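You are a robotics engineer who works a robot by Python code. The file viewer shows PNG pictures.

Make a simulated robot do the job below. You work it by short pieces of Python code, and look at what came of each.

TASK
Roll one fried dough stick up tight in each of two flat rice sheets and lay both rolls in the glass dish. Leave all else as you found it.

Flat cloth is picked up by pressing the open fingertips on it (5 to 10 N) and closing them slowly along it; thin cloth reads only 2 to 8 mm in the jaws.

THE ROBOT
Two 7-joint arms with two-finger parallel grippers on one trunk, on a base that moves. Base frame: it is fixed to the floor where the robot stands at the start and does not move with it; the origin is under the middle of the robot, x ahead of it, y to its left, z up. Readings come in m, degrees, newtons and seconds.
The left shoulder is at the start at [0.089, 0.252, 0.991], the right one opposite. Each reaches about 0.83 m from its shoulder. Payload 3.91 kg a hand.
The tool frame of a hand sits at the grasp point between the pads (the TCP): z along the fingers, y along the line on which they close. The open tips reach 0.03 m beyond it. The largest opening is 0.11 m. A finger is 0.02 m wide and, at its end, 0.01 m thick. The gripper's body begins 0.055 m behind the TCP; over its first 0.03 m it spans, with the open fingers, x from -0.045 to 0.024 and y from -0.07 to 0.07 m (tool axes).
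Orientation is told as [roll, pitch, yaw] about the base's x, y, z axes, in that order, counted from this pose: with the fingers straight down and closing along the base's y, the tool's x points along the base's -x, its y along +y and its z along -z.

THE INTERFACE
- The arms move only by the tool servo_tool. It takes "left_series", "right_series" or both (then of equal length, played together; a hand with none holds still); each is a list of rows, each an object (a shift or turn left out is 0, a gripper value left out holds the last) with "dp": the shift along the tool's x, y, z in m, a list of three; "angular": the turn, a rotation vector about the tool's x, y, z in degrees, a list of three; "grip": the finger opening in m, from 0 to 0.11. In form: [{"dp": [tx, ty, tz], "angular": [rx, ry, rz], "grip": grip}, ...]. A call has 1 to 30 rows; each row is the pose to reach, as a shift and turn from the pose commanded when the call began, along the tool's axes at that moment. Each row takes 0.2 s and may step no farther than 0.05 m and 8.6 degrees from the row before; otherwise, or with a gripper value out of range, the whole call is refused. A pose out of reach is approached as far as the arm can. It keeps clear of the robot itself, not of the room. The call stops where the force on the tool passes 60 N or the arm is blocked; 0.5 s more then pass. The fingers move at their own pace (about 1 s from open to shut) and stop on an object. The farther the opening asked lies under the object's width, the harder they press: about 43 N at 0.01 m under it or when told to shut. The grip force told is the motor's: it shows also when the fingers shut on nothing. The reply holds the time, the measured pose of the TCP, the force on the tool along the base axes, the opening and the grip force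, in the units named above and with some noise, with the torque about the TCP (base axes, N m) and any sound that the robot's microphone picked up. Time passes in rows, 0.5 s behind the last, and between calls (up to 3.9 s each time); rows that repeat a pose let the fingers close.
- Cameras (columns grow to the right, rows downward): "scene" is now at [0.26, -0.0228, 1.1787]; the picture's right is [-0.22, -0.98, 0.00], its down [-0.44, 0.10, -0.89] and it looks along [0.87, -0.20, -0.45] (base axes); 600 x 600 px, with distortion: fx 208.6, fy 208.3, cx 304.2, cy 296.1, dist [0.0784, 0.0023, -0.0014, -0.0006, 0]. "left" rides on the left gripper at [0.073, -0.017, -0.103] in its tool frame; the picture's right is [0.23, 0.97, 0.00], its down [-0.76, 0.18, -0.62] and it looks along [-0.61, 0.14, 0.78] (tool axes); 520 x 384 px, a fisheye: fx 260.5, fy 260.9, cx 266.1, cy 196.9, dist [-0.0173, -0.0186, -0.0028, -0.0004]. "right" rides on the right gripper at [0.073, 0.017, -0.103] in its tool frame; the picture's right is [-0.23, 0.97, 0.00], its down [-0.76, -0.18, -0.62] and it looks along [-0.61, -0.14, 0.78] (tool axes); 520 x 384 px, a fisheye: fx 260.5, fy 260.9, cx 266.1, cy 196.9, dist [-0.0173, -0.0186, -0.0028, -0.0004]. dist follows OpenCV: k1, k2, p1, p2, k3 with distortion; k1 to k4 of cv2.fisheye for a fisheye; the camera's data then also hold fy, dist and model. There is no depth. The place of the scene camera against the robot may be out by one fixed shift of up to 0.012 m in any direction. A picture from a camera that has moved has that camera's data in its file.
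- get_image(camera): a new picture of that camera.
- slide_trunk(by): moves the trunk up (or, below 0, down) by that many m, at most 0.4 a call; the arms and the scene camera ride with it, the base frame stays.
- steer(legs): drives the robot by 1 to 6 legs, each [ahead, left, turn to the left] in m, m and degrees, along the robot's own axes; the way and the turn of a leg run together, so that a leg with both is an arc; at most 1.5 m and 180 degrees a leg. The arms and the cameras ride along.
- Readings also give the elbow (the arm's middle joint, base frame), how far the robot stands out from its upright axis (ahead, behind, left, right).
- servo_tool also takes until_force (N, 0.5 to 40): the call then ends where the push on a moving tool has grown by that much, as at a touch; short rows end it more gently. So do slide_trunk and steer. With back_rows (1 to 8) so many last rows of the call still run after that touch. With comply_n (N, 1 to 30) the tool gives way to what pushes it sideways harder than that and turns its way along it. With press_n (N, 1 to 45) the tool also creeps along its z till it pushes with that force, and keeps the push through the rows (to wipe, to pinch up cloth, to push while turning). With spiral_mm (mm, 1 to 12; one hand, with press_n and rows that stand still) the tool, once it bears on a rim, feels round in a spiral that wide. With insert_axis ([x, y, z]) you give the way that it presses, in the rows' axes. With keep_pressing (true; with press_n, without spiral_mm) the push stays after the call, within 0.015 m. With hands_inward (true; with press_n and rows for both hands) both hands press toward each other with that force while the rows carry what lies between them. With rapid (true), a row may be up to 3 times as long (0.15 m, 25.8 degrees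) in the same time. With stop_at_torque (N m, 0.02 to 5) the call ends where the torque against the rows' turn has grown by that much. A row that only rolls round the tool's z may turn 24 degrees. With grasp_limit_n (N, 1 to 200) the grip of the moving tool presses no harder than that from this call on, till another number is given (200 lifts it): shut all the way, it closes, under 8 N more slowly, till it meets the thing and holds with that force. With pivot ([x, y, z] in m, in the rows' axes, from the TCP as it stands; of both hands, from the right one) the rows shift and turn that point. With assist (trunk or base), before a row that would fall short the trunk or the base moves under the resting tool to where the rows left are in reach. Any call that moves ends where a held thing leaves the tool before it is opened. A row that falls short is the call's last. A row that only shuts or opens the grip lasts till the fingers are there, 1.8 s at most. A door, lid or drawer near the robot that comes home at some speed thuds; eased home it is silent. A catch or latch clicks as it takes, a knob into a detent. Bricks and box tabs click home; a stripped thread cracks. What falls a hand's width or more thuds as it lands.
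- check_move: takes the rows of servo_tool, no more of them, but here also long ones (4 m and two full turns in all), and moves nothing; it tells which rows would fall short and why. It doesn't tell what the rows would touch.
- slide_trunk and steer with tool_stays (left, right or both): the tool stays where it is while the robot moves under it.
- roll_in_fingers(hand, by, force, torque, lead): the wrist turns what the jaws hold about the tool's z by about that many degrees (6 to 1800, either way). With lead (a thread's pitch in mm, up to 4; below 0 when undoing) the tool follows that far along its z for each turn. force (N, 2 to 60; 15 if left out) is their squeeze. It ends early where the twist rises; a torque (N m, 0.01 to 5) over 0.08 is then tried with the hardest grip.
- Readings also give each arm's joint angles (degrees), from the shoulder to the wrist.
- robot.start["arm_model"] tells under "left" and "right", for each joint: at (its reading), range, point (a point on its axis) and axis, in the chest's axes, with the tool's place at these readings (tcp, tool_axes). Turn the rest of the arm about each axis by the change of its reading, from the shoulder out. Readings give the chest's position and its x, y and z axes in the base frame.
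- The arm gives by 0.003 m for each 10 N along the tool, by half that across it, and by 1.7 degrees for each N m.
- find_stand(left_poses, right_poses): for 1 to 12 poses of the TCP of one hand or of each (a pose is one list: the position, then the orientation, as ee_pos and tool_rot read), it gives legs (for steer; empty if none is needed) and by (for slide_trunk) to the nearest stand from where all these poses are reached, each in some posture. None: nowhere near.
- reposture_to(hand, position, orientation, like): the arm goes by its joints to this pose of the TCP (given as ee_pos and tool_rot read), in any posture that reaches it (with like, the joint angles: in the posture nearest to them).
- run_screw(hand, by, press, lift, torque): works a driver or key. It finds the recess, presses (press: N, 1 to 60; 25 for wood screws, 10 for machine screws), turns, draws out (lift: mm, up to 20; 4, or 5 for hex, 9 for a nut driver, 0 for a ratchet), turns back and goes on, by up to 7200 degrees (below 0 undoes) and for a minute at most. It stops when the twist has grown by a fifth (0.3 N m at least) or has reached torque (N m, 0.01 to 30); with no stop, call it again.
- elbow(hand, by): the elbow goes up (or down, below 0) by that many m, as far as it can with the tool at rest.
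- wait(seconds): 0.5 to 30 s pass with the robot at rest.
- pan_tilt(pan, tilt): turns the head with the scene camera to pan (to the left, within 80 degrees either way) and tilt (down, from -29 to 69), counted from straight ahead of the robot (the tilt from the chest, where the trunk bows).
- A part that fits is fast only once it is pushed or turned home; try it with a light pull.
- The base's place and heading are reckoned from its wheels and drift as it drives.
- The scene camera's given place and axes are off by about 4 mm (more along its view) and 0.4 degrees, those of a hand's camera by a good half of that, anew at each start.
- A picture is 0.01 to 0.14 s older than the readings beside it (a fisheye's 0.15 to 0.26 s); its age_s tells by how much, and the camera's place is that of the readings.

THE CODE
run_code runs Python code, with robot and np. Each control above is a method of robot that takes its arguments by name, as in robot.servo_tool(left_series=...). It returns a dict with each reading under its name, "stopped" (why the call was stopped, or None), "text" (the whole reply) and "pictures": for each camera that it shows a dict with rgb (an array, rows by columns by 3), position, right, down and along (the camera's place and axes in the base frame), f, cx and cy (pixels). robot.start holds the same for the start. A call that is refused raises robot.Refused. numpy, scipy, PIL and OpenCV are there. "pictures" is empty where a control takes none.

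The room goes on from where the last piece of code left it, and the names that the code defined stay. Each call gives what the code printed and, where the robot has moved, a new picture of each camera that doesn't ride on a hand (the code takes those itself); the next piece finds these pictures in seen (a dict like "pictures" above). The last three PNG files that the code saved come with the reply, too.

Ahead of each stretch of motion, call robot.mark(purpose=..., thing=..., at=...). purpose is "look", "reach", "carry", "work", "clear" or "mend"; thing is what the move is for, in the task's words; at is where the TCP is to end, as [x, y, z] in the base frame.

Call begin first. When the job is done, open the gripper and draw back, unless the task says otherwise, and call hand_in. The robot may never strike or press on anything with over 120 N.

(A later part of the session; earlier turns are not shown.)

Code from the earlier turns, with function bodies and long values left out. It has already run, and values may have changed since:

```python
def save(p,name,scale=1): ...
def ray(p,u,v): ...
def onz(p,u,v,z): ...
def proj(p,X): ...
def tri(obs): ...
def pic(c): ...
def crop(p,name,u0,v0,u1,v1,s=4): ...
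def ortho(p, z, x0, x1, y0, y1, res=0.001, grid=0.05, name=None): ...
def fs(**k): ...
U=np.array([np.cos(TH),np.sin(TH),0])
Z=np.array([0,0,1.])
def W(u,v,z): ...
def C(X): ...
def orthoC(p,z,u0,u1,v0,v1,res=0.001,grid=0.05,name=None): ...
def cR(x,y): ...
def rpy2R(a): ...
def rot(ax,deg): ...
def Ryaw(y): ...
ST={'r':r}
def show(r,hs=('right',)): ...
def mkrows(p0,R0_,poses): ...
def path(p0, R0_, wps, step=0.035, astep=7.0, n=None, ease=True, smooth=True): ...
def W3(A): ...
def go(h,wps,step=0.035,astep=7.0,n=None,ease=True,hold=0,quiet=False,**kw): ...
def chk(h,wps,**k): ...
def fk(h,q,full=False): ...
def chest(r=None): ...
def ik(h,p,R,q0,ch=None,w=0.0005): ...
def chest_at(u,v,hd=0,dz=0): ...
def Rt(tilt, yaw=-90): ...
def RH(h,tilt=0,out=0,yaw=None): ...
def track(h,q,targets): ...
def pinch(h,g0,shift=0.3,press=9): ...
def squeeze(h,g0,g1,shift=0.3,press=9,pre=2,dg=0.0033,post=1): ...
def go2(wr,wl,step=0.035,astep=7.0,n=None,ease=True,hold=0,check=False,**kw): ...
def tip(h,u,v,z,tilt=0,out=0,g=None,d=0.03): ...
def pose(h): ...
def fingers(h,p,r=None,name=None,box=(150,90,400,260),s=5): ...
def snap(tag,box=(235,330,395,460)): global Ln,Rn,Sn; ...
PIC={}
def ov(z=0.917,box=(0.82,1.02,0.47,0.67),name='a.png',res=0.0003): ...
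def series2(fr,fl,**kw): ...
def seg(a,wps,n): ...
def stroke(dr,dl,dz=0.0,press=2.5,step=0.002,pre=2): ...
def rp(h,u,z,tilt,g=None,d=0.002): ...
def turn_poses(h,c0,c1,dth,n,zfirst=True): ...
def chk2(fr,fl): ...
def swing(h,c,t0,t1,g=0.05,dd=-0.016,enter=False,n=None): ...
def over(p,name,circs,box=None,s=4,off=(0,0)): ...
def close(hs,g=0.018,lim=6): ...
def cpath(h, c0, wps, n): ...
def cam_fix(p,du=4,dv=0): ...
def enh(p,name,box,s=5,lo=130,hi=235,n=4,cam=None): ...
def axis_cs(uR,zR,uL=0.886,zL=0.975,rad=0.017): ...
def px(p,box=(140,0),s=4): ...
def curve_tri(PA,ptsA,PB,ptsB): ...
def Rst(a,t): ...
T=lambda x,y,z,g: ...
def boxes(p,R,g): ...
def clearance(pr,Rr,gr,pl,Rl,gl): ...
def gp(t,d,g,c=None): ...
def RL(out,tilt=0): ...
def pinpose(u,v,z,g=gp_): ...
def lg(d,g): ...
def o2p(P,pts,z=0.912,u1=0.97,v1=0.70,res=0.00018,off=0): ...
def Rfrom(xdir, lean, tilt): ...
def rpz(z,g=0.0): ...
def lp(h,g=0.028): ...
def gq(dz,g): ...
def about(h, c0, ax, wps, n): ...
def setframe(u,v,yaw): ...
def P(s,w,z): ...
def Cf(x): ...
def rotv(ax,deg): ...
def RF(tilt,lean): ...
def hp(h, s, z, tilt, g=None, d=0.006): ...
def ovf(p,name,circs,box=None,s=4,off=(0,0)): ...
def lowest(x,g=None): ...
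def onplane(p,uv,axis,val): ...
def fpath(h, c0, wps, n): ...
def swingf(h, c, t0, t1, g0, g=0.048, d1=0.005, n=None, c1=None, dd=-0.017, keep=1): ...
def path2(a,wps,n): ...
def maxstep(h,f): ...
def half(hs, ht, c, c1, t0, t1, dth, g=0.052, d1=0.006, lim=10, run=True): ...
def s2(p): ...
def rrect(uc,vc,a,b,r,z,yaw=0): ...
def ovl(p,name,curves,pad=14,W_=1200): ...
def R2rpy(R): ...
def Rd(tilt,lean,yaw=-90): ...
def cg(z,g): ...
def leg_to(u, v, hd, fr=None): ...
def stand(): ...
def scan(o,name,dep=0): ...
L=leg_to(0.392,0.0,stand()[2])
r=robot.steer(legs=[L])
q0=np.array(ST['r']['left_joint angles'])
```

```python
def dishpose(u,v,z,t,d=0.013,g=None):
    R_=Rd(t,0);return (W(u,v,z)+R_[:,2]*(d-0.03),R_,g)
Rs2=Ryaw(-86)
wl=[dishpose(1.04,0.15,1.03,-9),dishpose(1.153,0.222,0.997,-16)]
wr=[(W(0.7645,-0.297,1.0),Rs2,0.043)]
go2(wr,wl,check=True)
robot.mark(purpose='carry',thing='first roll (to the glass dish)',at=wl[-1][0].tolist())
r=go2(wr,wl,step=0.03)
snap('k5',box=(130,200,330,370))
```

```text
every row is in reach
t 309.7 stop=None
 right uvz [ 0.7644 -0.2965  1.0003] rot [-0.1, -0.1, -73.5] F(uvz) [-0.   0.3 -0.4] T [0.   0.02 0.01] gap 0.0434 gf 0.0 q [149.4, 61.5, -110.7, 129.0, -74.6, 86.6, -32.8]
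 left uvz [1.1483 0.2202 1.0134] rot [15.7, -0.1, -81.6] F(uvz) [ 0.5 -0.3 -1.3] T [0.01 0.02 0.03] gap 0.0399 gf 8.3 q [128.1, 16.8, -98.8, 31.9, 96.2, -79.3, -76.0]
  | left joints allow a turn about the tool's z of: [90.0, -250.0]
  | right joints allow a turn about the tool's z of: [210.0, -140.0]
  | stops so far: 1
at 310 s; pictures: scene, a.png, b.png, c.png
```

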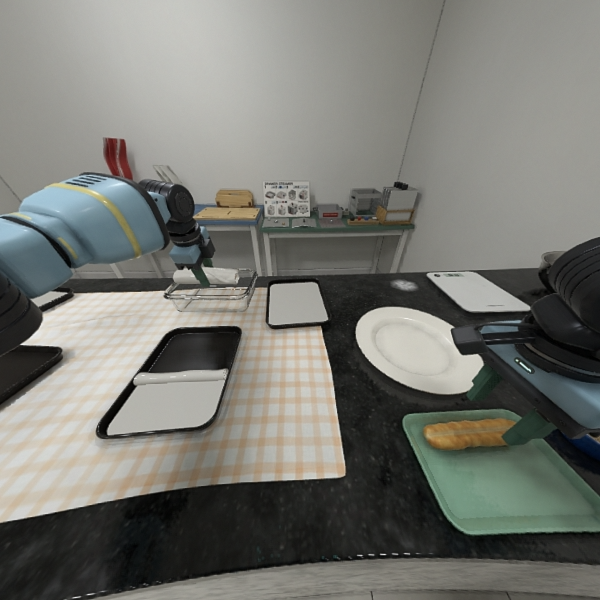

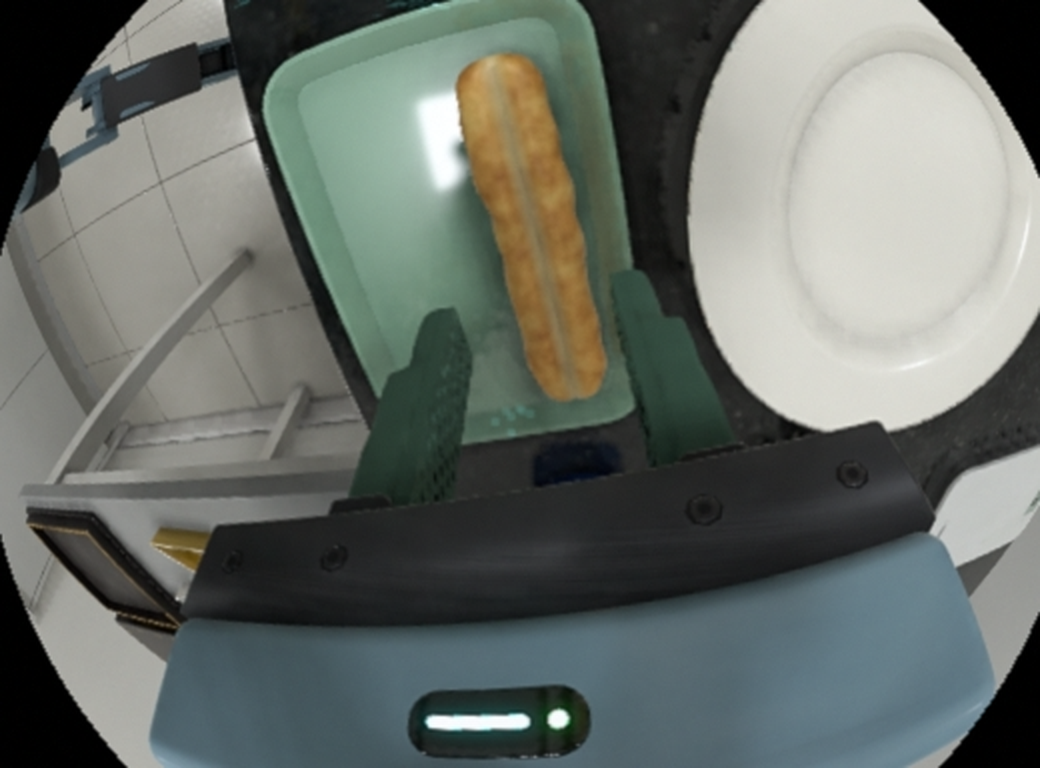

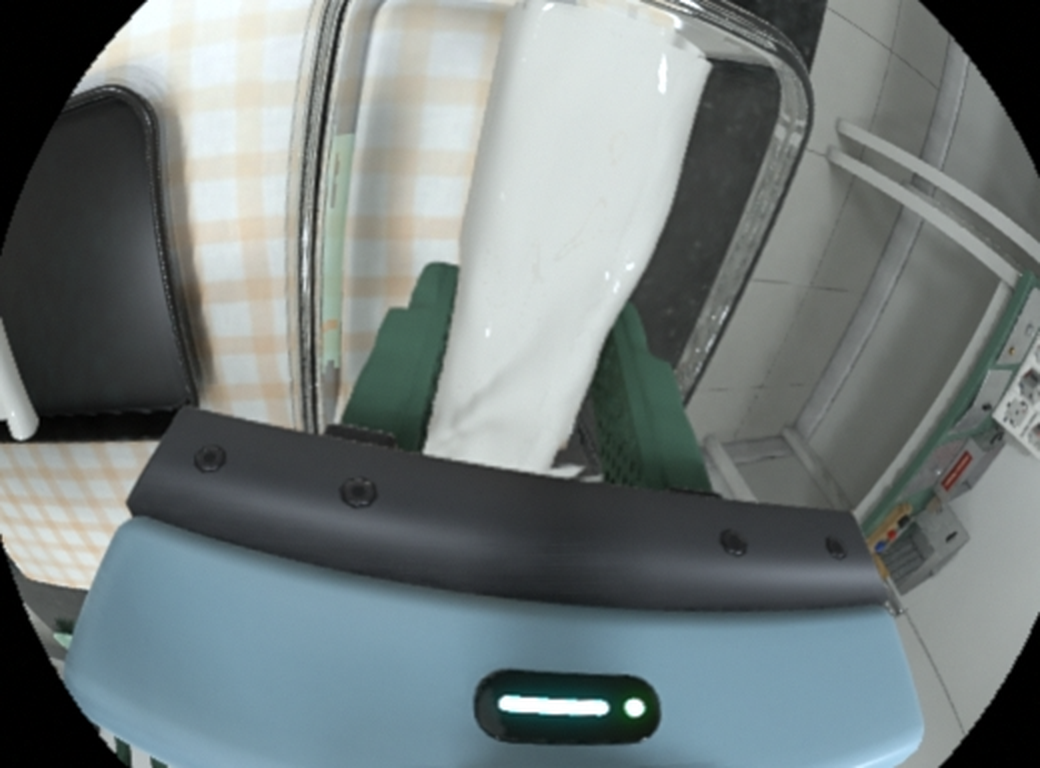

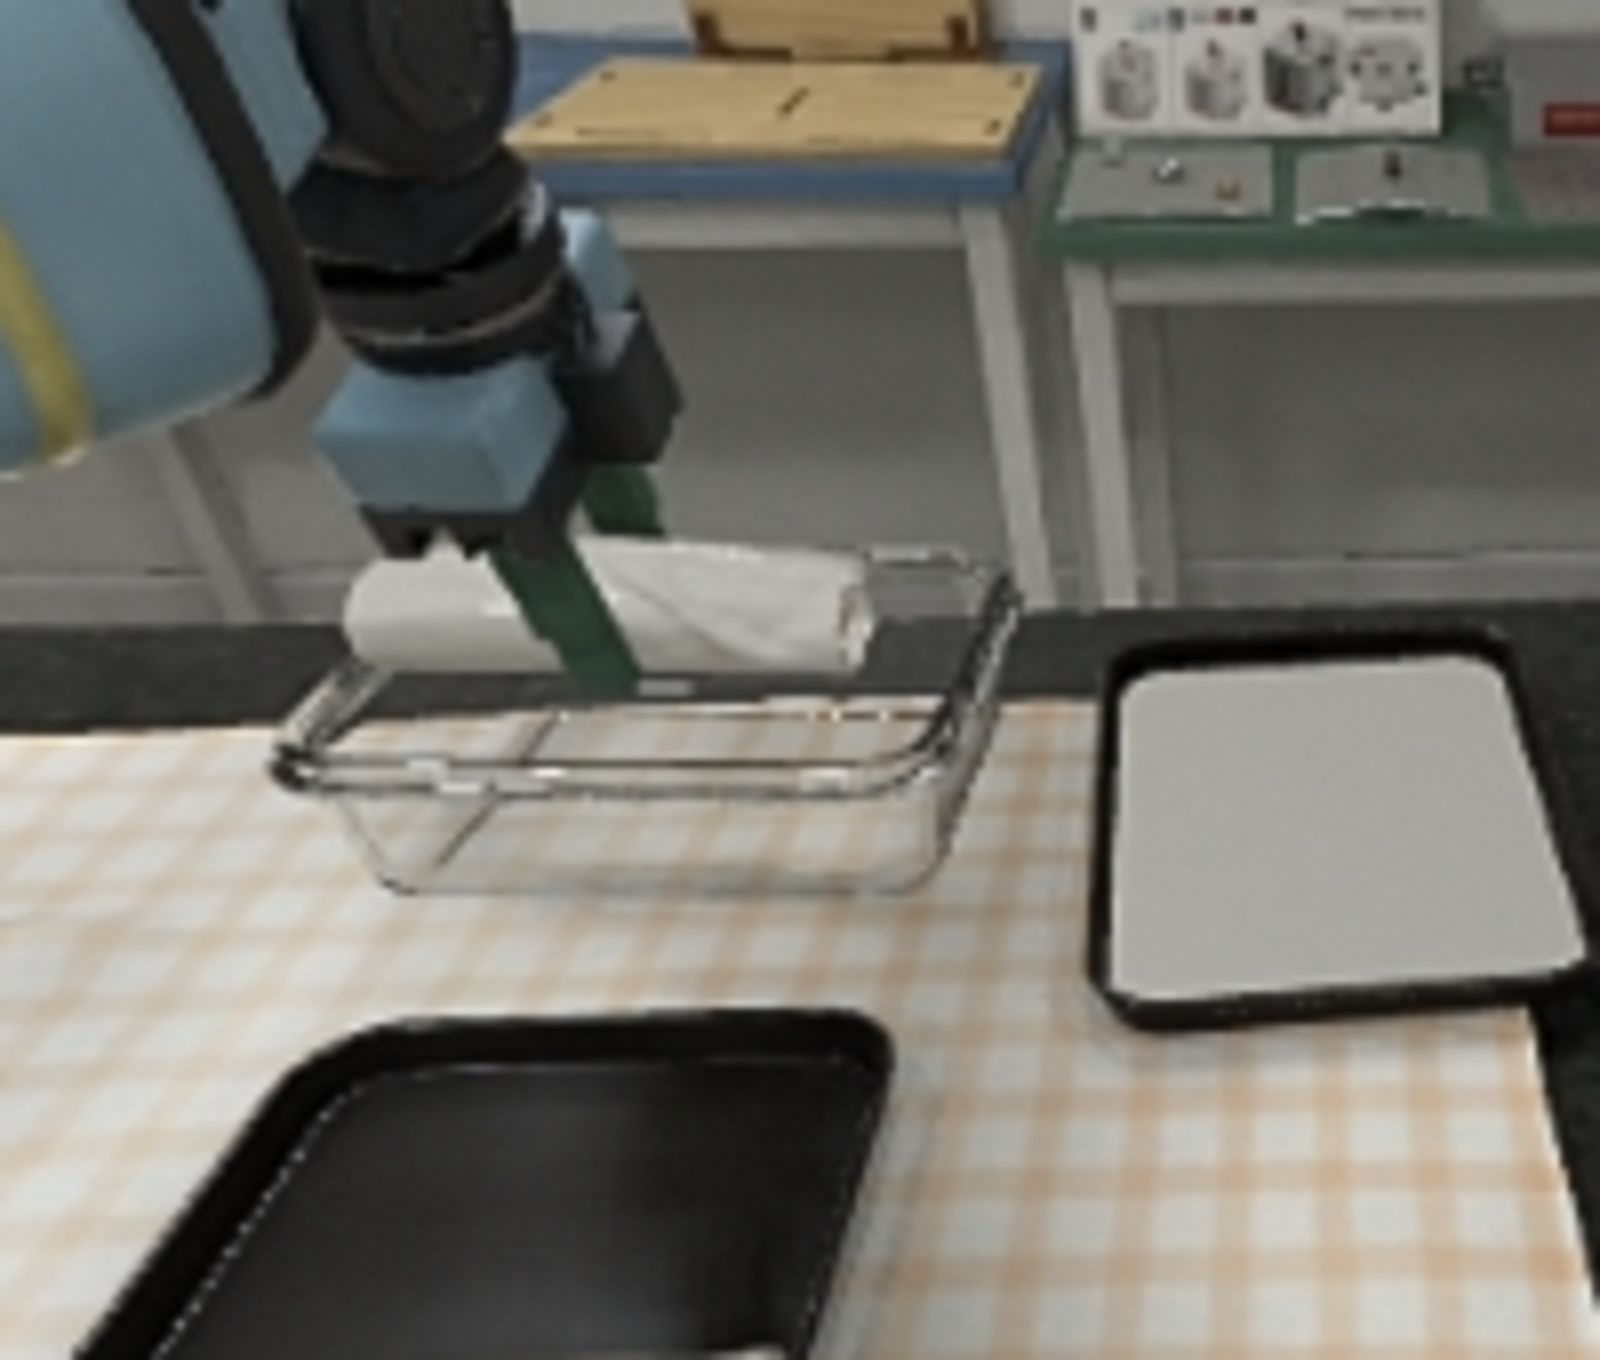

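```python
orthoC(Ln,0.96,1.06,1.29,0.12,0.37,res=0.00025,grid=0.02,name='a.png')
orthoC(Ln,0.905,1.06,1.29,0.12,0.37,res=0.00025,grid=0.02,name='b.png')
orthoC(Rn,0.917,0.70,0.83,-0.42,-0.17,res=0.00025,grid=0.02,name='c.png')
print(C(Ln['position']),C(Rn['position']))
```

```text
[1.1088 0.297  1.1056] [ 0.7761 -0.223   1.1027]
at 310 s; pictures: a.png, b.png, c.png
```

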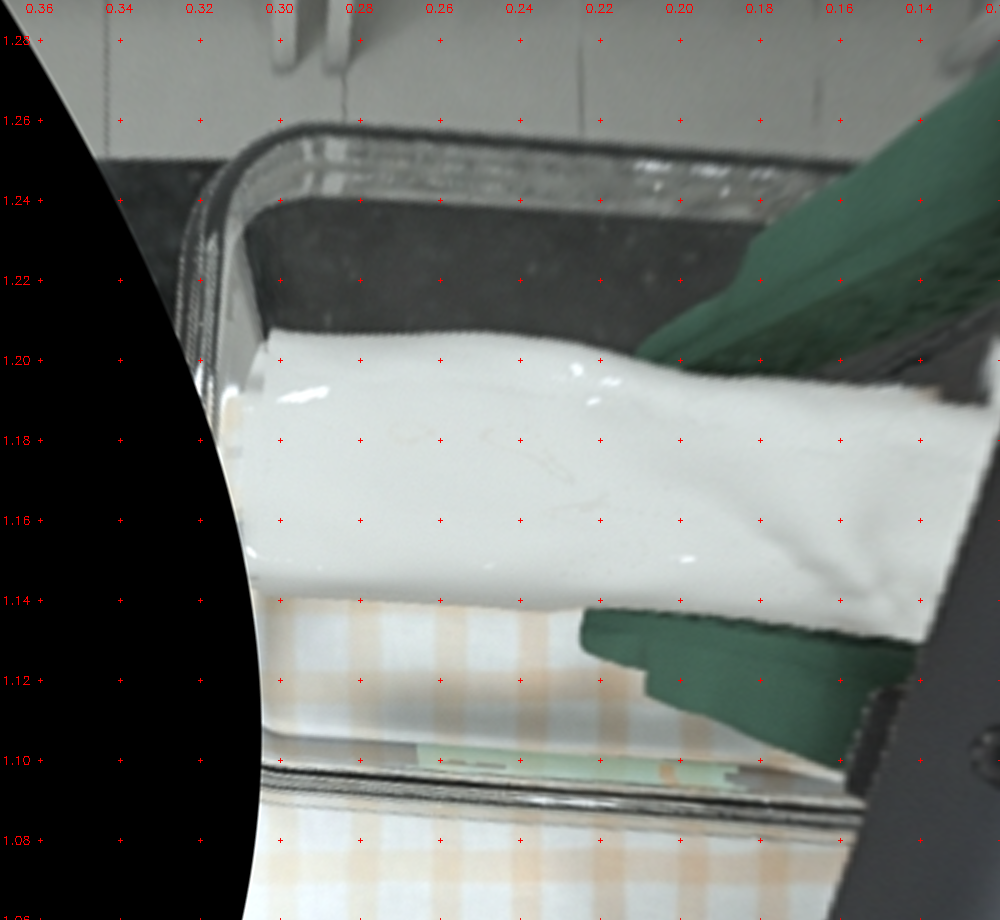

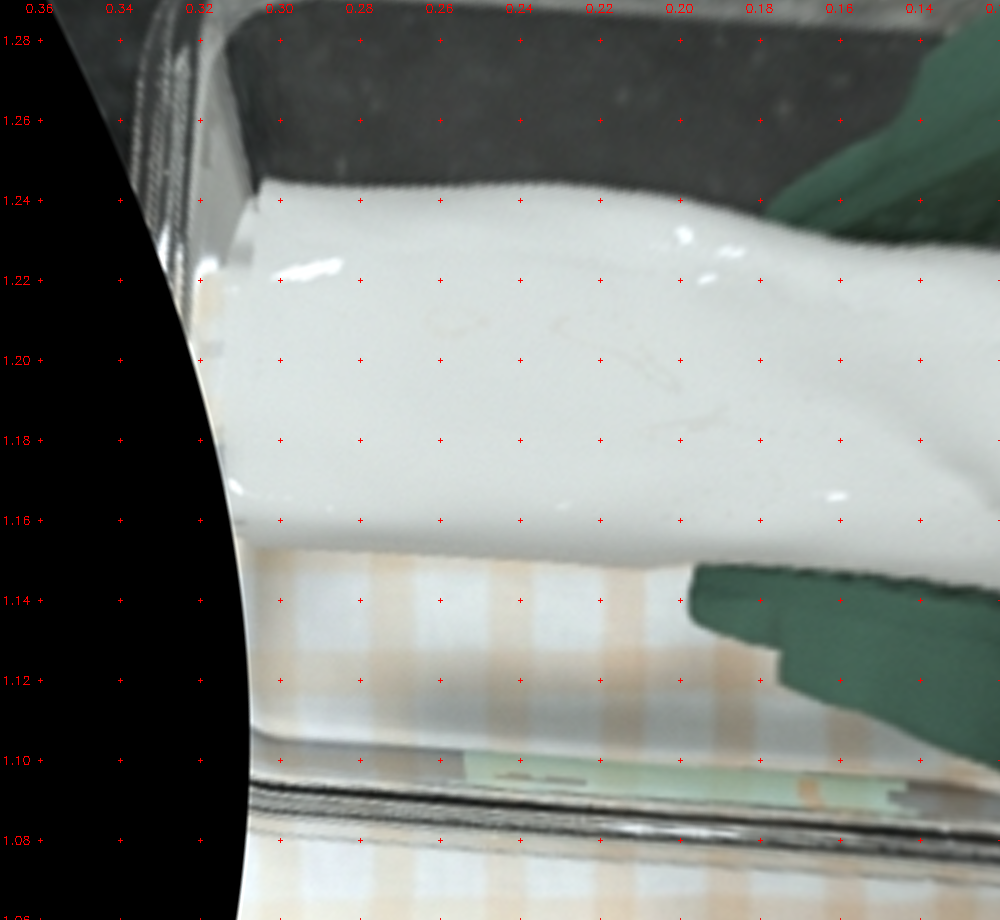

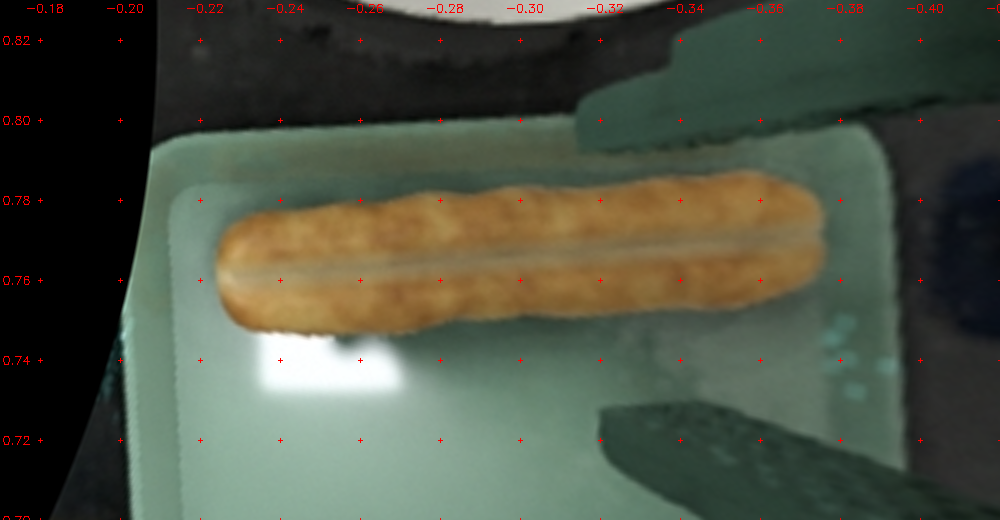

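```python
Rs2=Ryaw(-86.5)
wl=[dishpose(1.151,0.217,0.965,-14.5),dishpose(1.150,0.217,0.927,-13)]
wr=[(W(0.766,-0.300,0.975),Rs2,0.043),(W(0.766,-0.300,0.941),Rs2,0.043)]
go2(wr,wl,check=True)
robot.mark(purpose='carry',thing='first roll (into the glass dish)',at=wl[-1][0].tolist())
r=go2(wr,wl,n=12,until_force=3.5)
snap('k6',box=(140,240,290,340))
```

```text
every row is in reach
t 313.2 stop=None
 right uvz [ 0.7648 -0.3019  0.941 ] rot [-0.2, 0.3, -74.5] F(uvz) [-0.3  0.2  1.2] T [-0.04 -0.05 -0.03] gap 0.0433 gf 0.4 q [142.6, 62.3, -115.0, 130.3, -83.5, 80.1, -31.3]
 left uvz [1.146  0.2171 0.9429] rot [13.1, -0.1, -81.0] F(uvz) [ 0.3  0.5 -0.4] T [ 0.06 -0.03  0.03] gap 0.0399 gf 8.3 q [121.3, 15.6, -97.8, 30.1, 94.3, -76.0, -75.6]
  | left joints allow a turn about the tool's z of: [90.0, -250.0]
  | right joints allow a turn about the tool's z of: [200.0, -140.0]
  | stops so far: 1
at 313 s; pictures: scene, a.png, b.png, c.png
```

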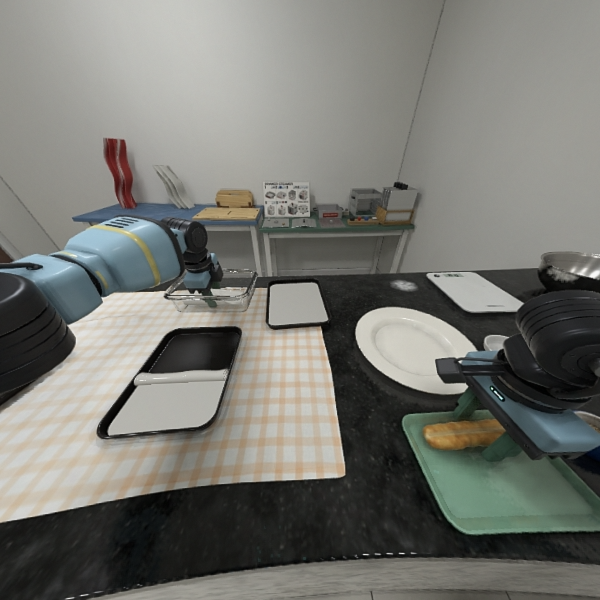

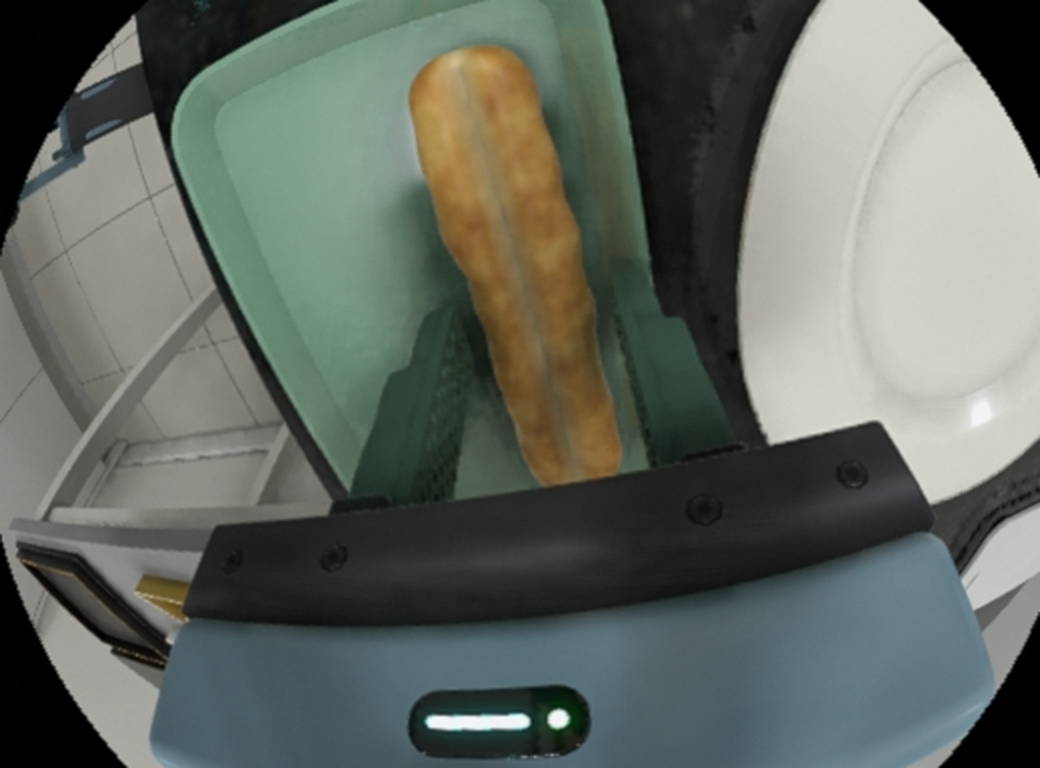

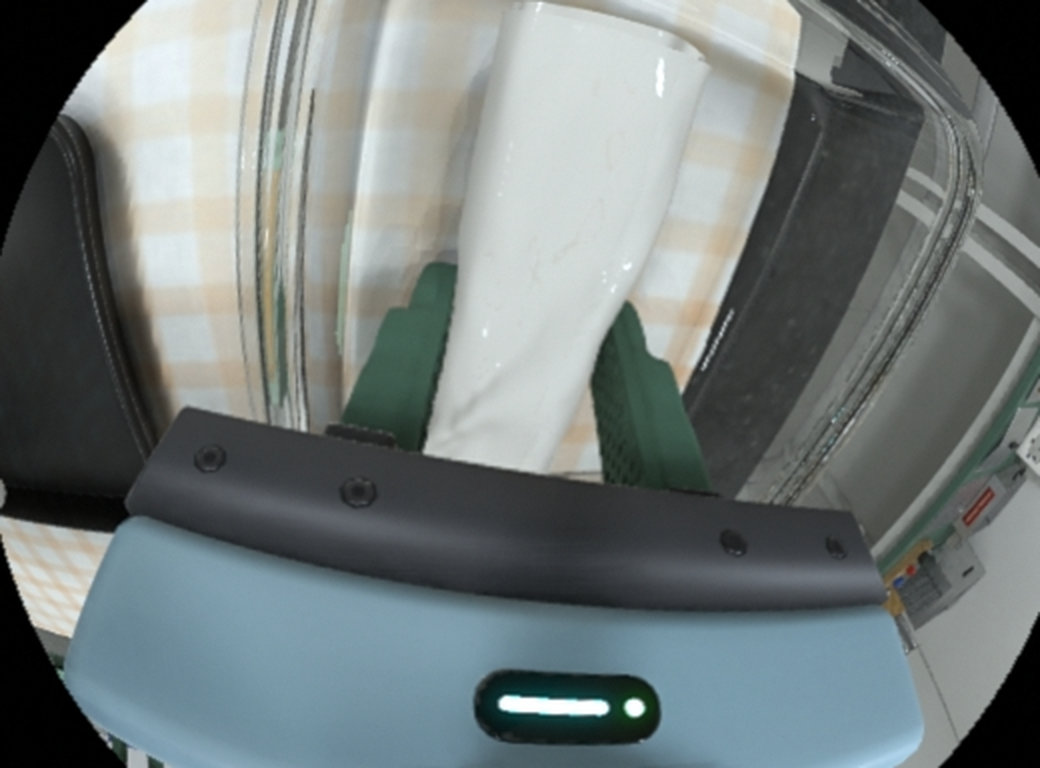

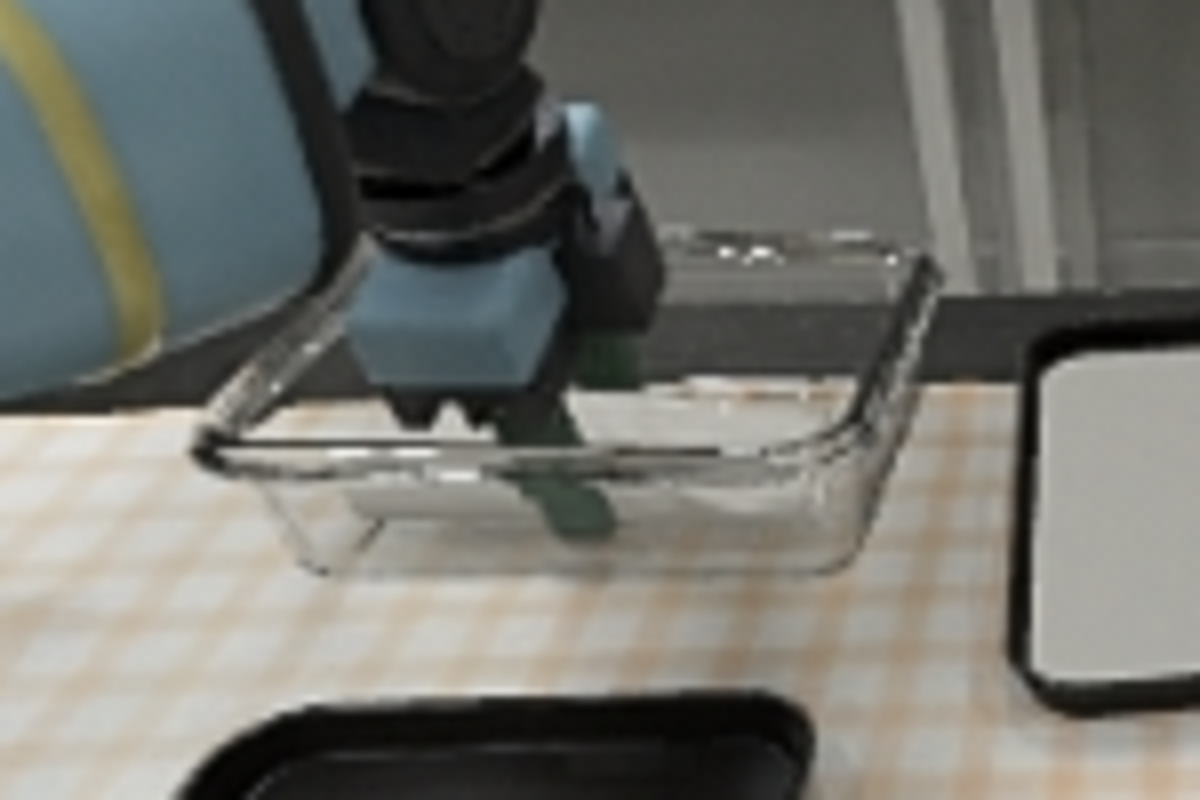

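```python
pL,RL=pose('left');pR,RR_=pose('right')
fwd=RL[:,1]*np.sign(RL[:,1]@U)
fl=[(pL+fwd*0.001,RL,0.047),(pL+fwd*0.002+Z*0.0005,RL,0.054)]+[(pL+fwd*0.002+Z*0.0005,RL,0.054)]*2
fr=[(pR+U*0.001,RR_,0.012)]*4
robot.mark(purpose='reach',thing='second fried dough stick',at=pR.tolist())
r=series2(fr,fl,grasp_limit_n=9)
snap('k7',box=(140,240,290,340))
```

```text
t 314.4 stop=None
 right uvz [ 0.7661 -0.3014  0.9416] rot [-0.1, 0.3, -74.5] F(uvz) [-0.5  1.1 -0.2] T [ 0.02  0.02 -0.02] gap 0.0312 gf 4.4 q [142.5, 62.2, -114.9, 130.1, -83.5, 80.2, -31.3]
 left uvz [1.1489 0.2182 0.9426] rot [13.1, -0.1, -81.0] F(uvz) [0.7 0.7 1.8] T [ 0.02  0.04 -0.02] gap 0.0538 gf 0.2 q [121.1, 14.1, -97.5, 26.9, 94.5, -76.3, -77.4]
  | left joints allow a turn about the tool's z of: [90.0, -250.0]
  | right joints allow a turn about the tool's z of: [200.0, -140.0]
  | stops so far: 1
at 314 s; pictures: scene, a.png, b.png, c.png
```

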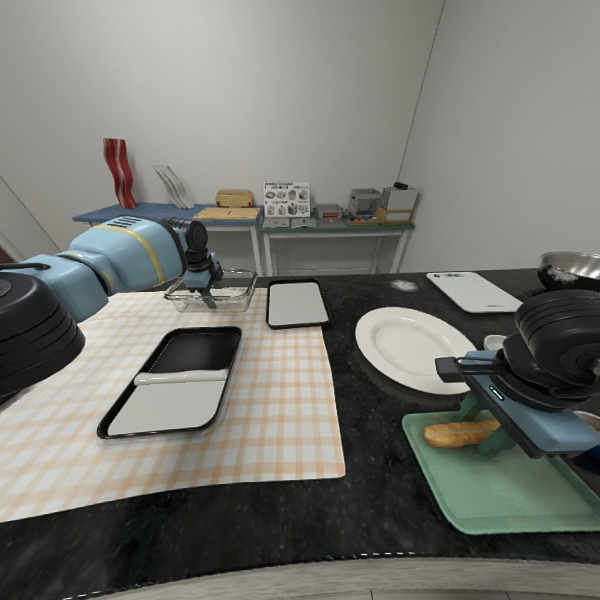

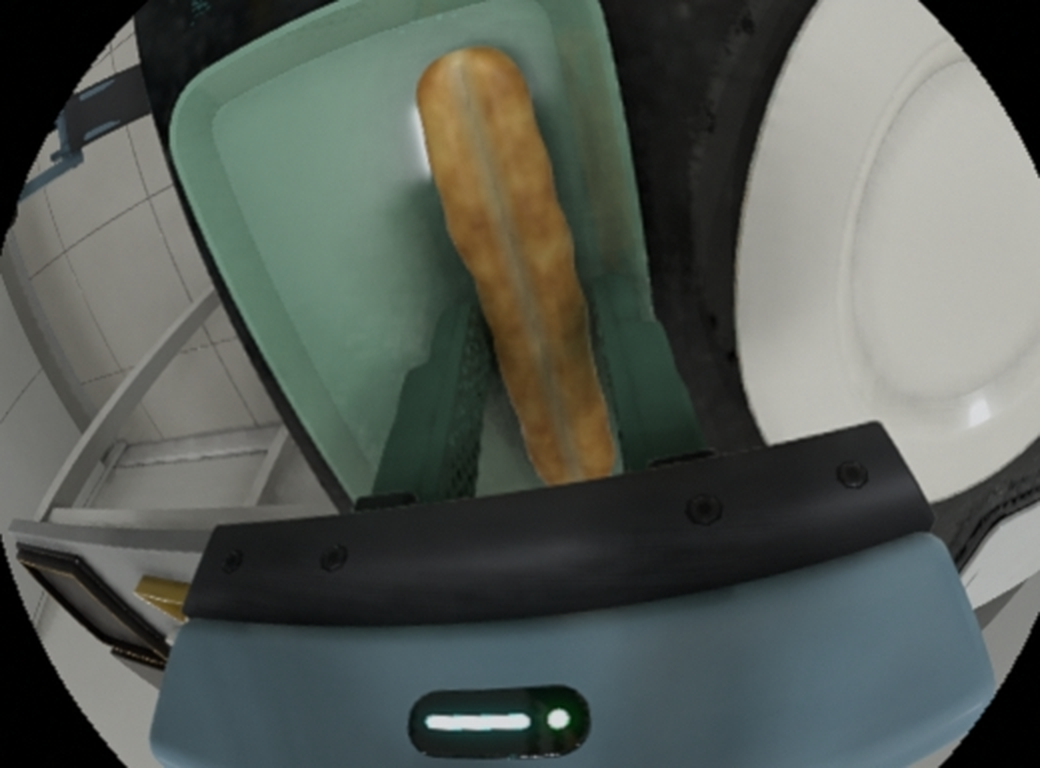

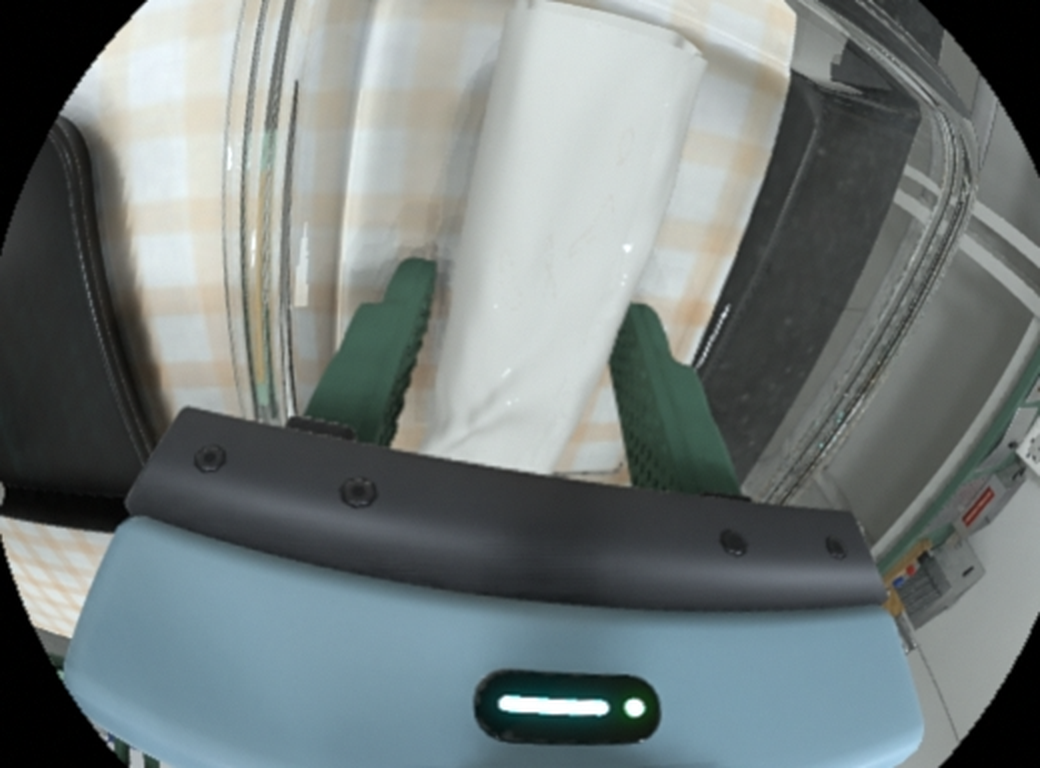

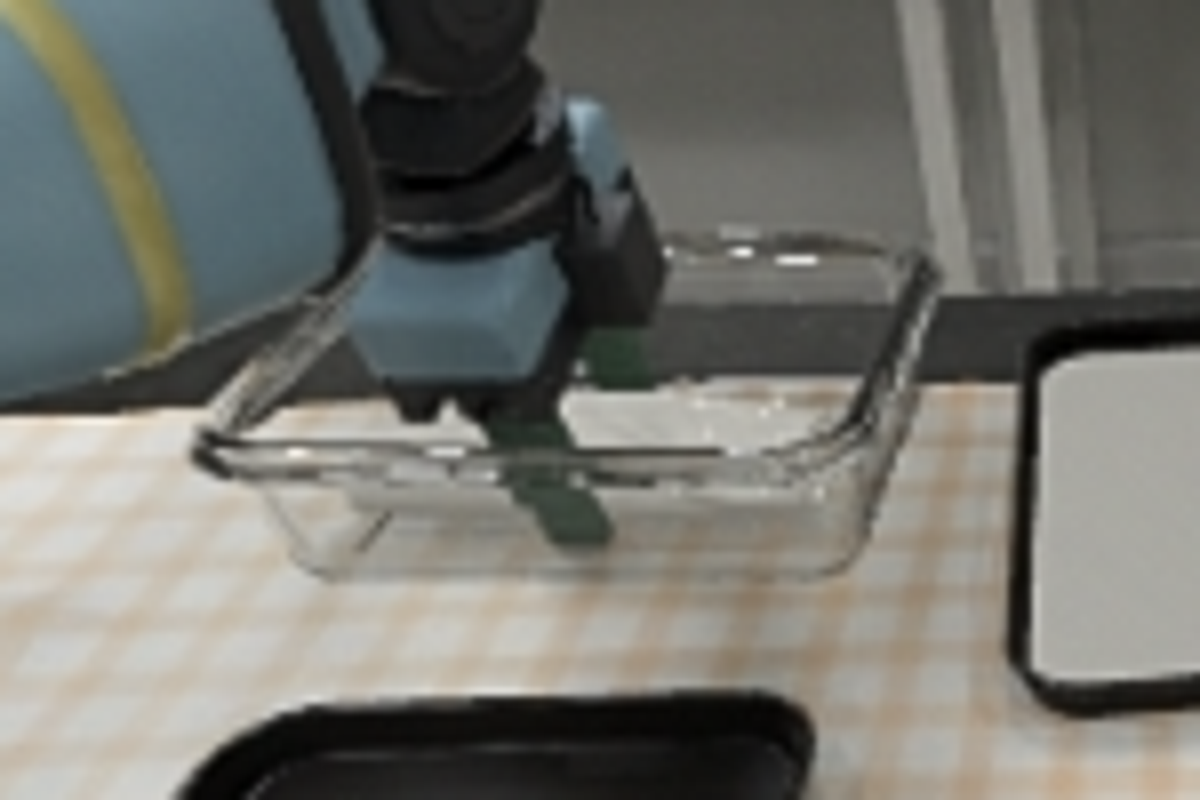

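```python
Sk=PIC['k0'][2]
im=orthoC(Sk,0.0,0.2,3.4,0.6,2.8,res=0.003,grid=0.2,name='a.png')
Sk3=PIC['k3'][2]
orthoC(Sk3,0.0,0.2,3.4,0.6,2.8,res=0.003,grid=0.2,name='b.png')
orthoC(Sk3,0.906,1.0,1.34,0.6,1.0,res=0.0004,grid=0.02,name='c.png')
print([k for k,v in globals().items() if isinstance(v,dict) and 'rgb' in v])
```

```text
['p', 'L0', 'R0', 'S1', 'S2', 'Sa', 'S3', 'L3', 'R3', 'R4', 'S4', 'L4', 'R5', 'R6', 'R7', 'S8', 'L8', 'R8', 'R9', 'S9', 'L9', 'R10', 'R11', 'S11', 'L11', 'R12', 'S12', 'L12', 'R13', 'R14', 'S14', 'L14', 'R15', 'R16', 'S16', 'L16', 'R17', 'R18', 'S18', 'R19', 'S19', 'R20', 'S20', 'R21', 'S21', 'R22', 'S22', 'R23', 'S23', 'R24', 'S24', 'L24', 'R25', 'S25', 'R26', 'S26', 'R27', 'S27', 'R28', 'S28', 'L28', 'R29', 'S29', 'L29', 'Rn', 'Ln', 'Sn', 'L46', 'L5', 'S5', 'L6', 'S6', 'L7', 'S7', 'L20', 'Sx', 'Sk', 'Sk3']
at 314 s; pictures: a.png, b.png, c.png
```

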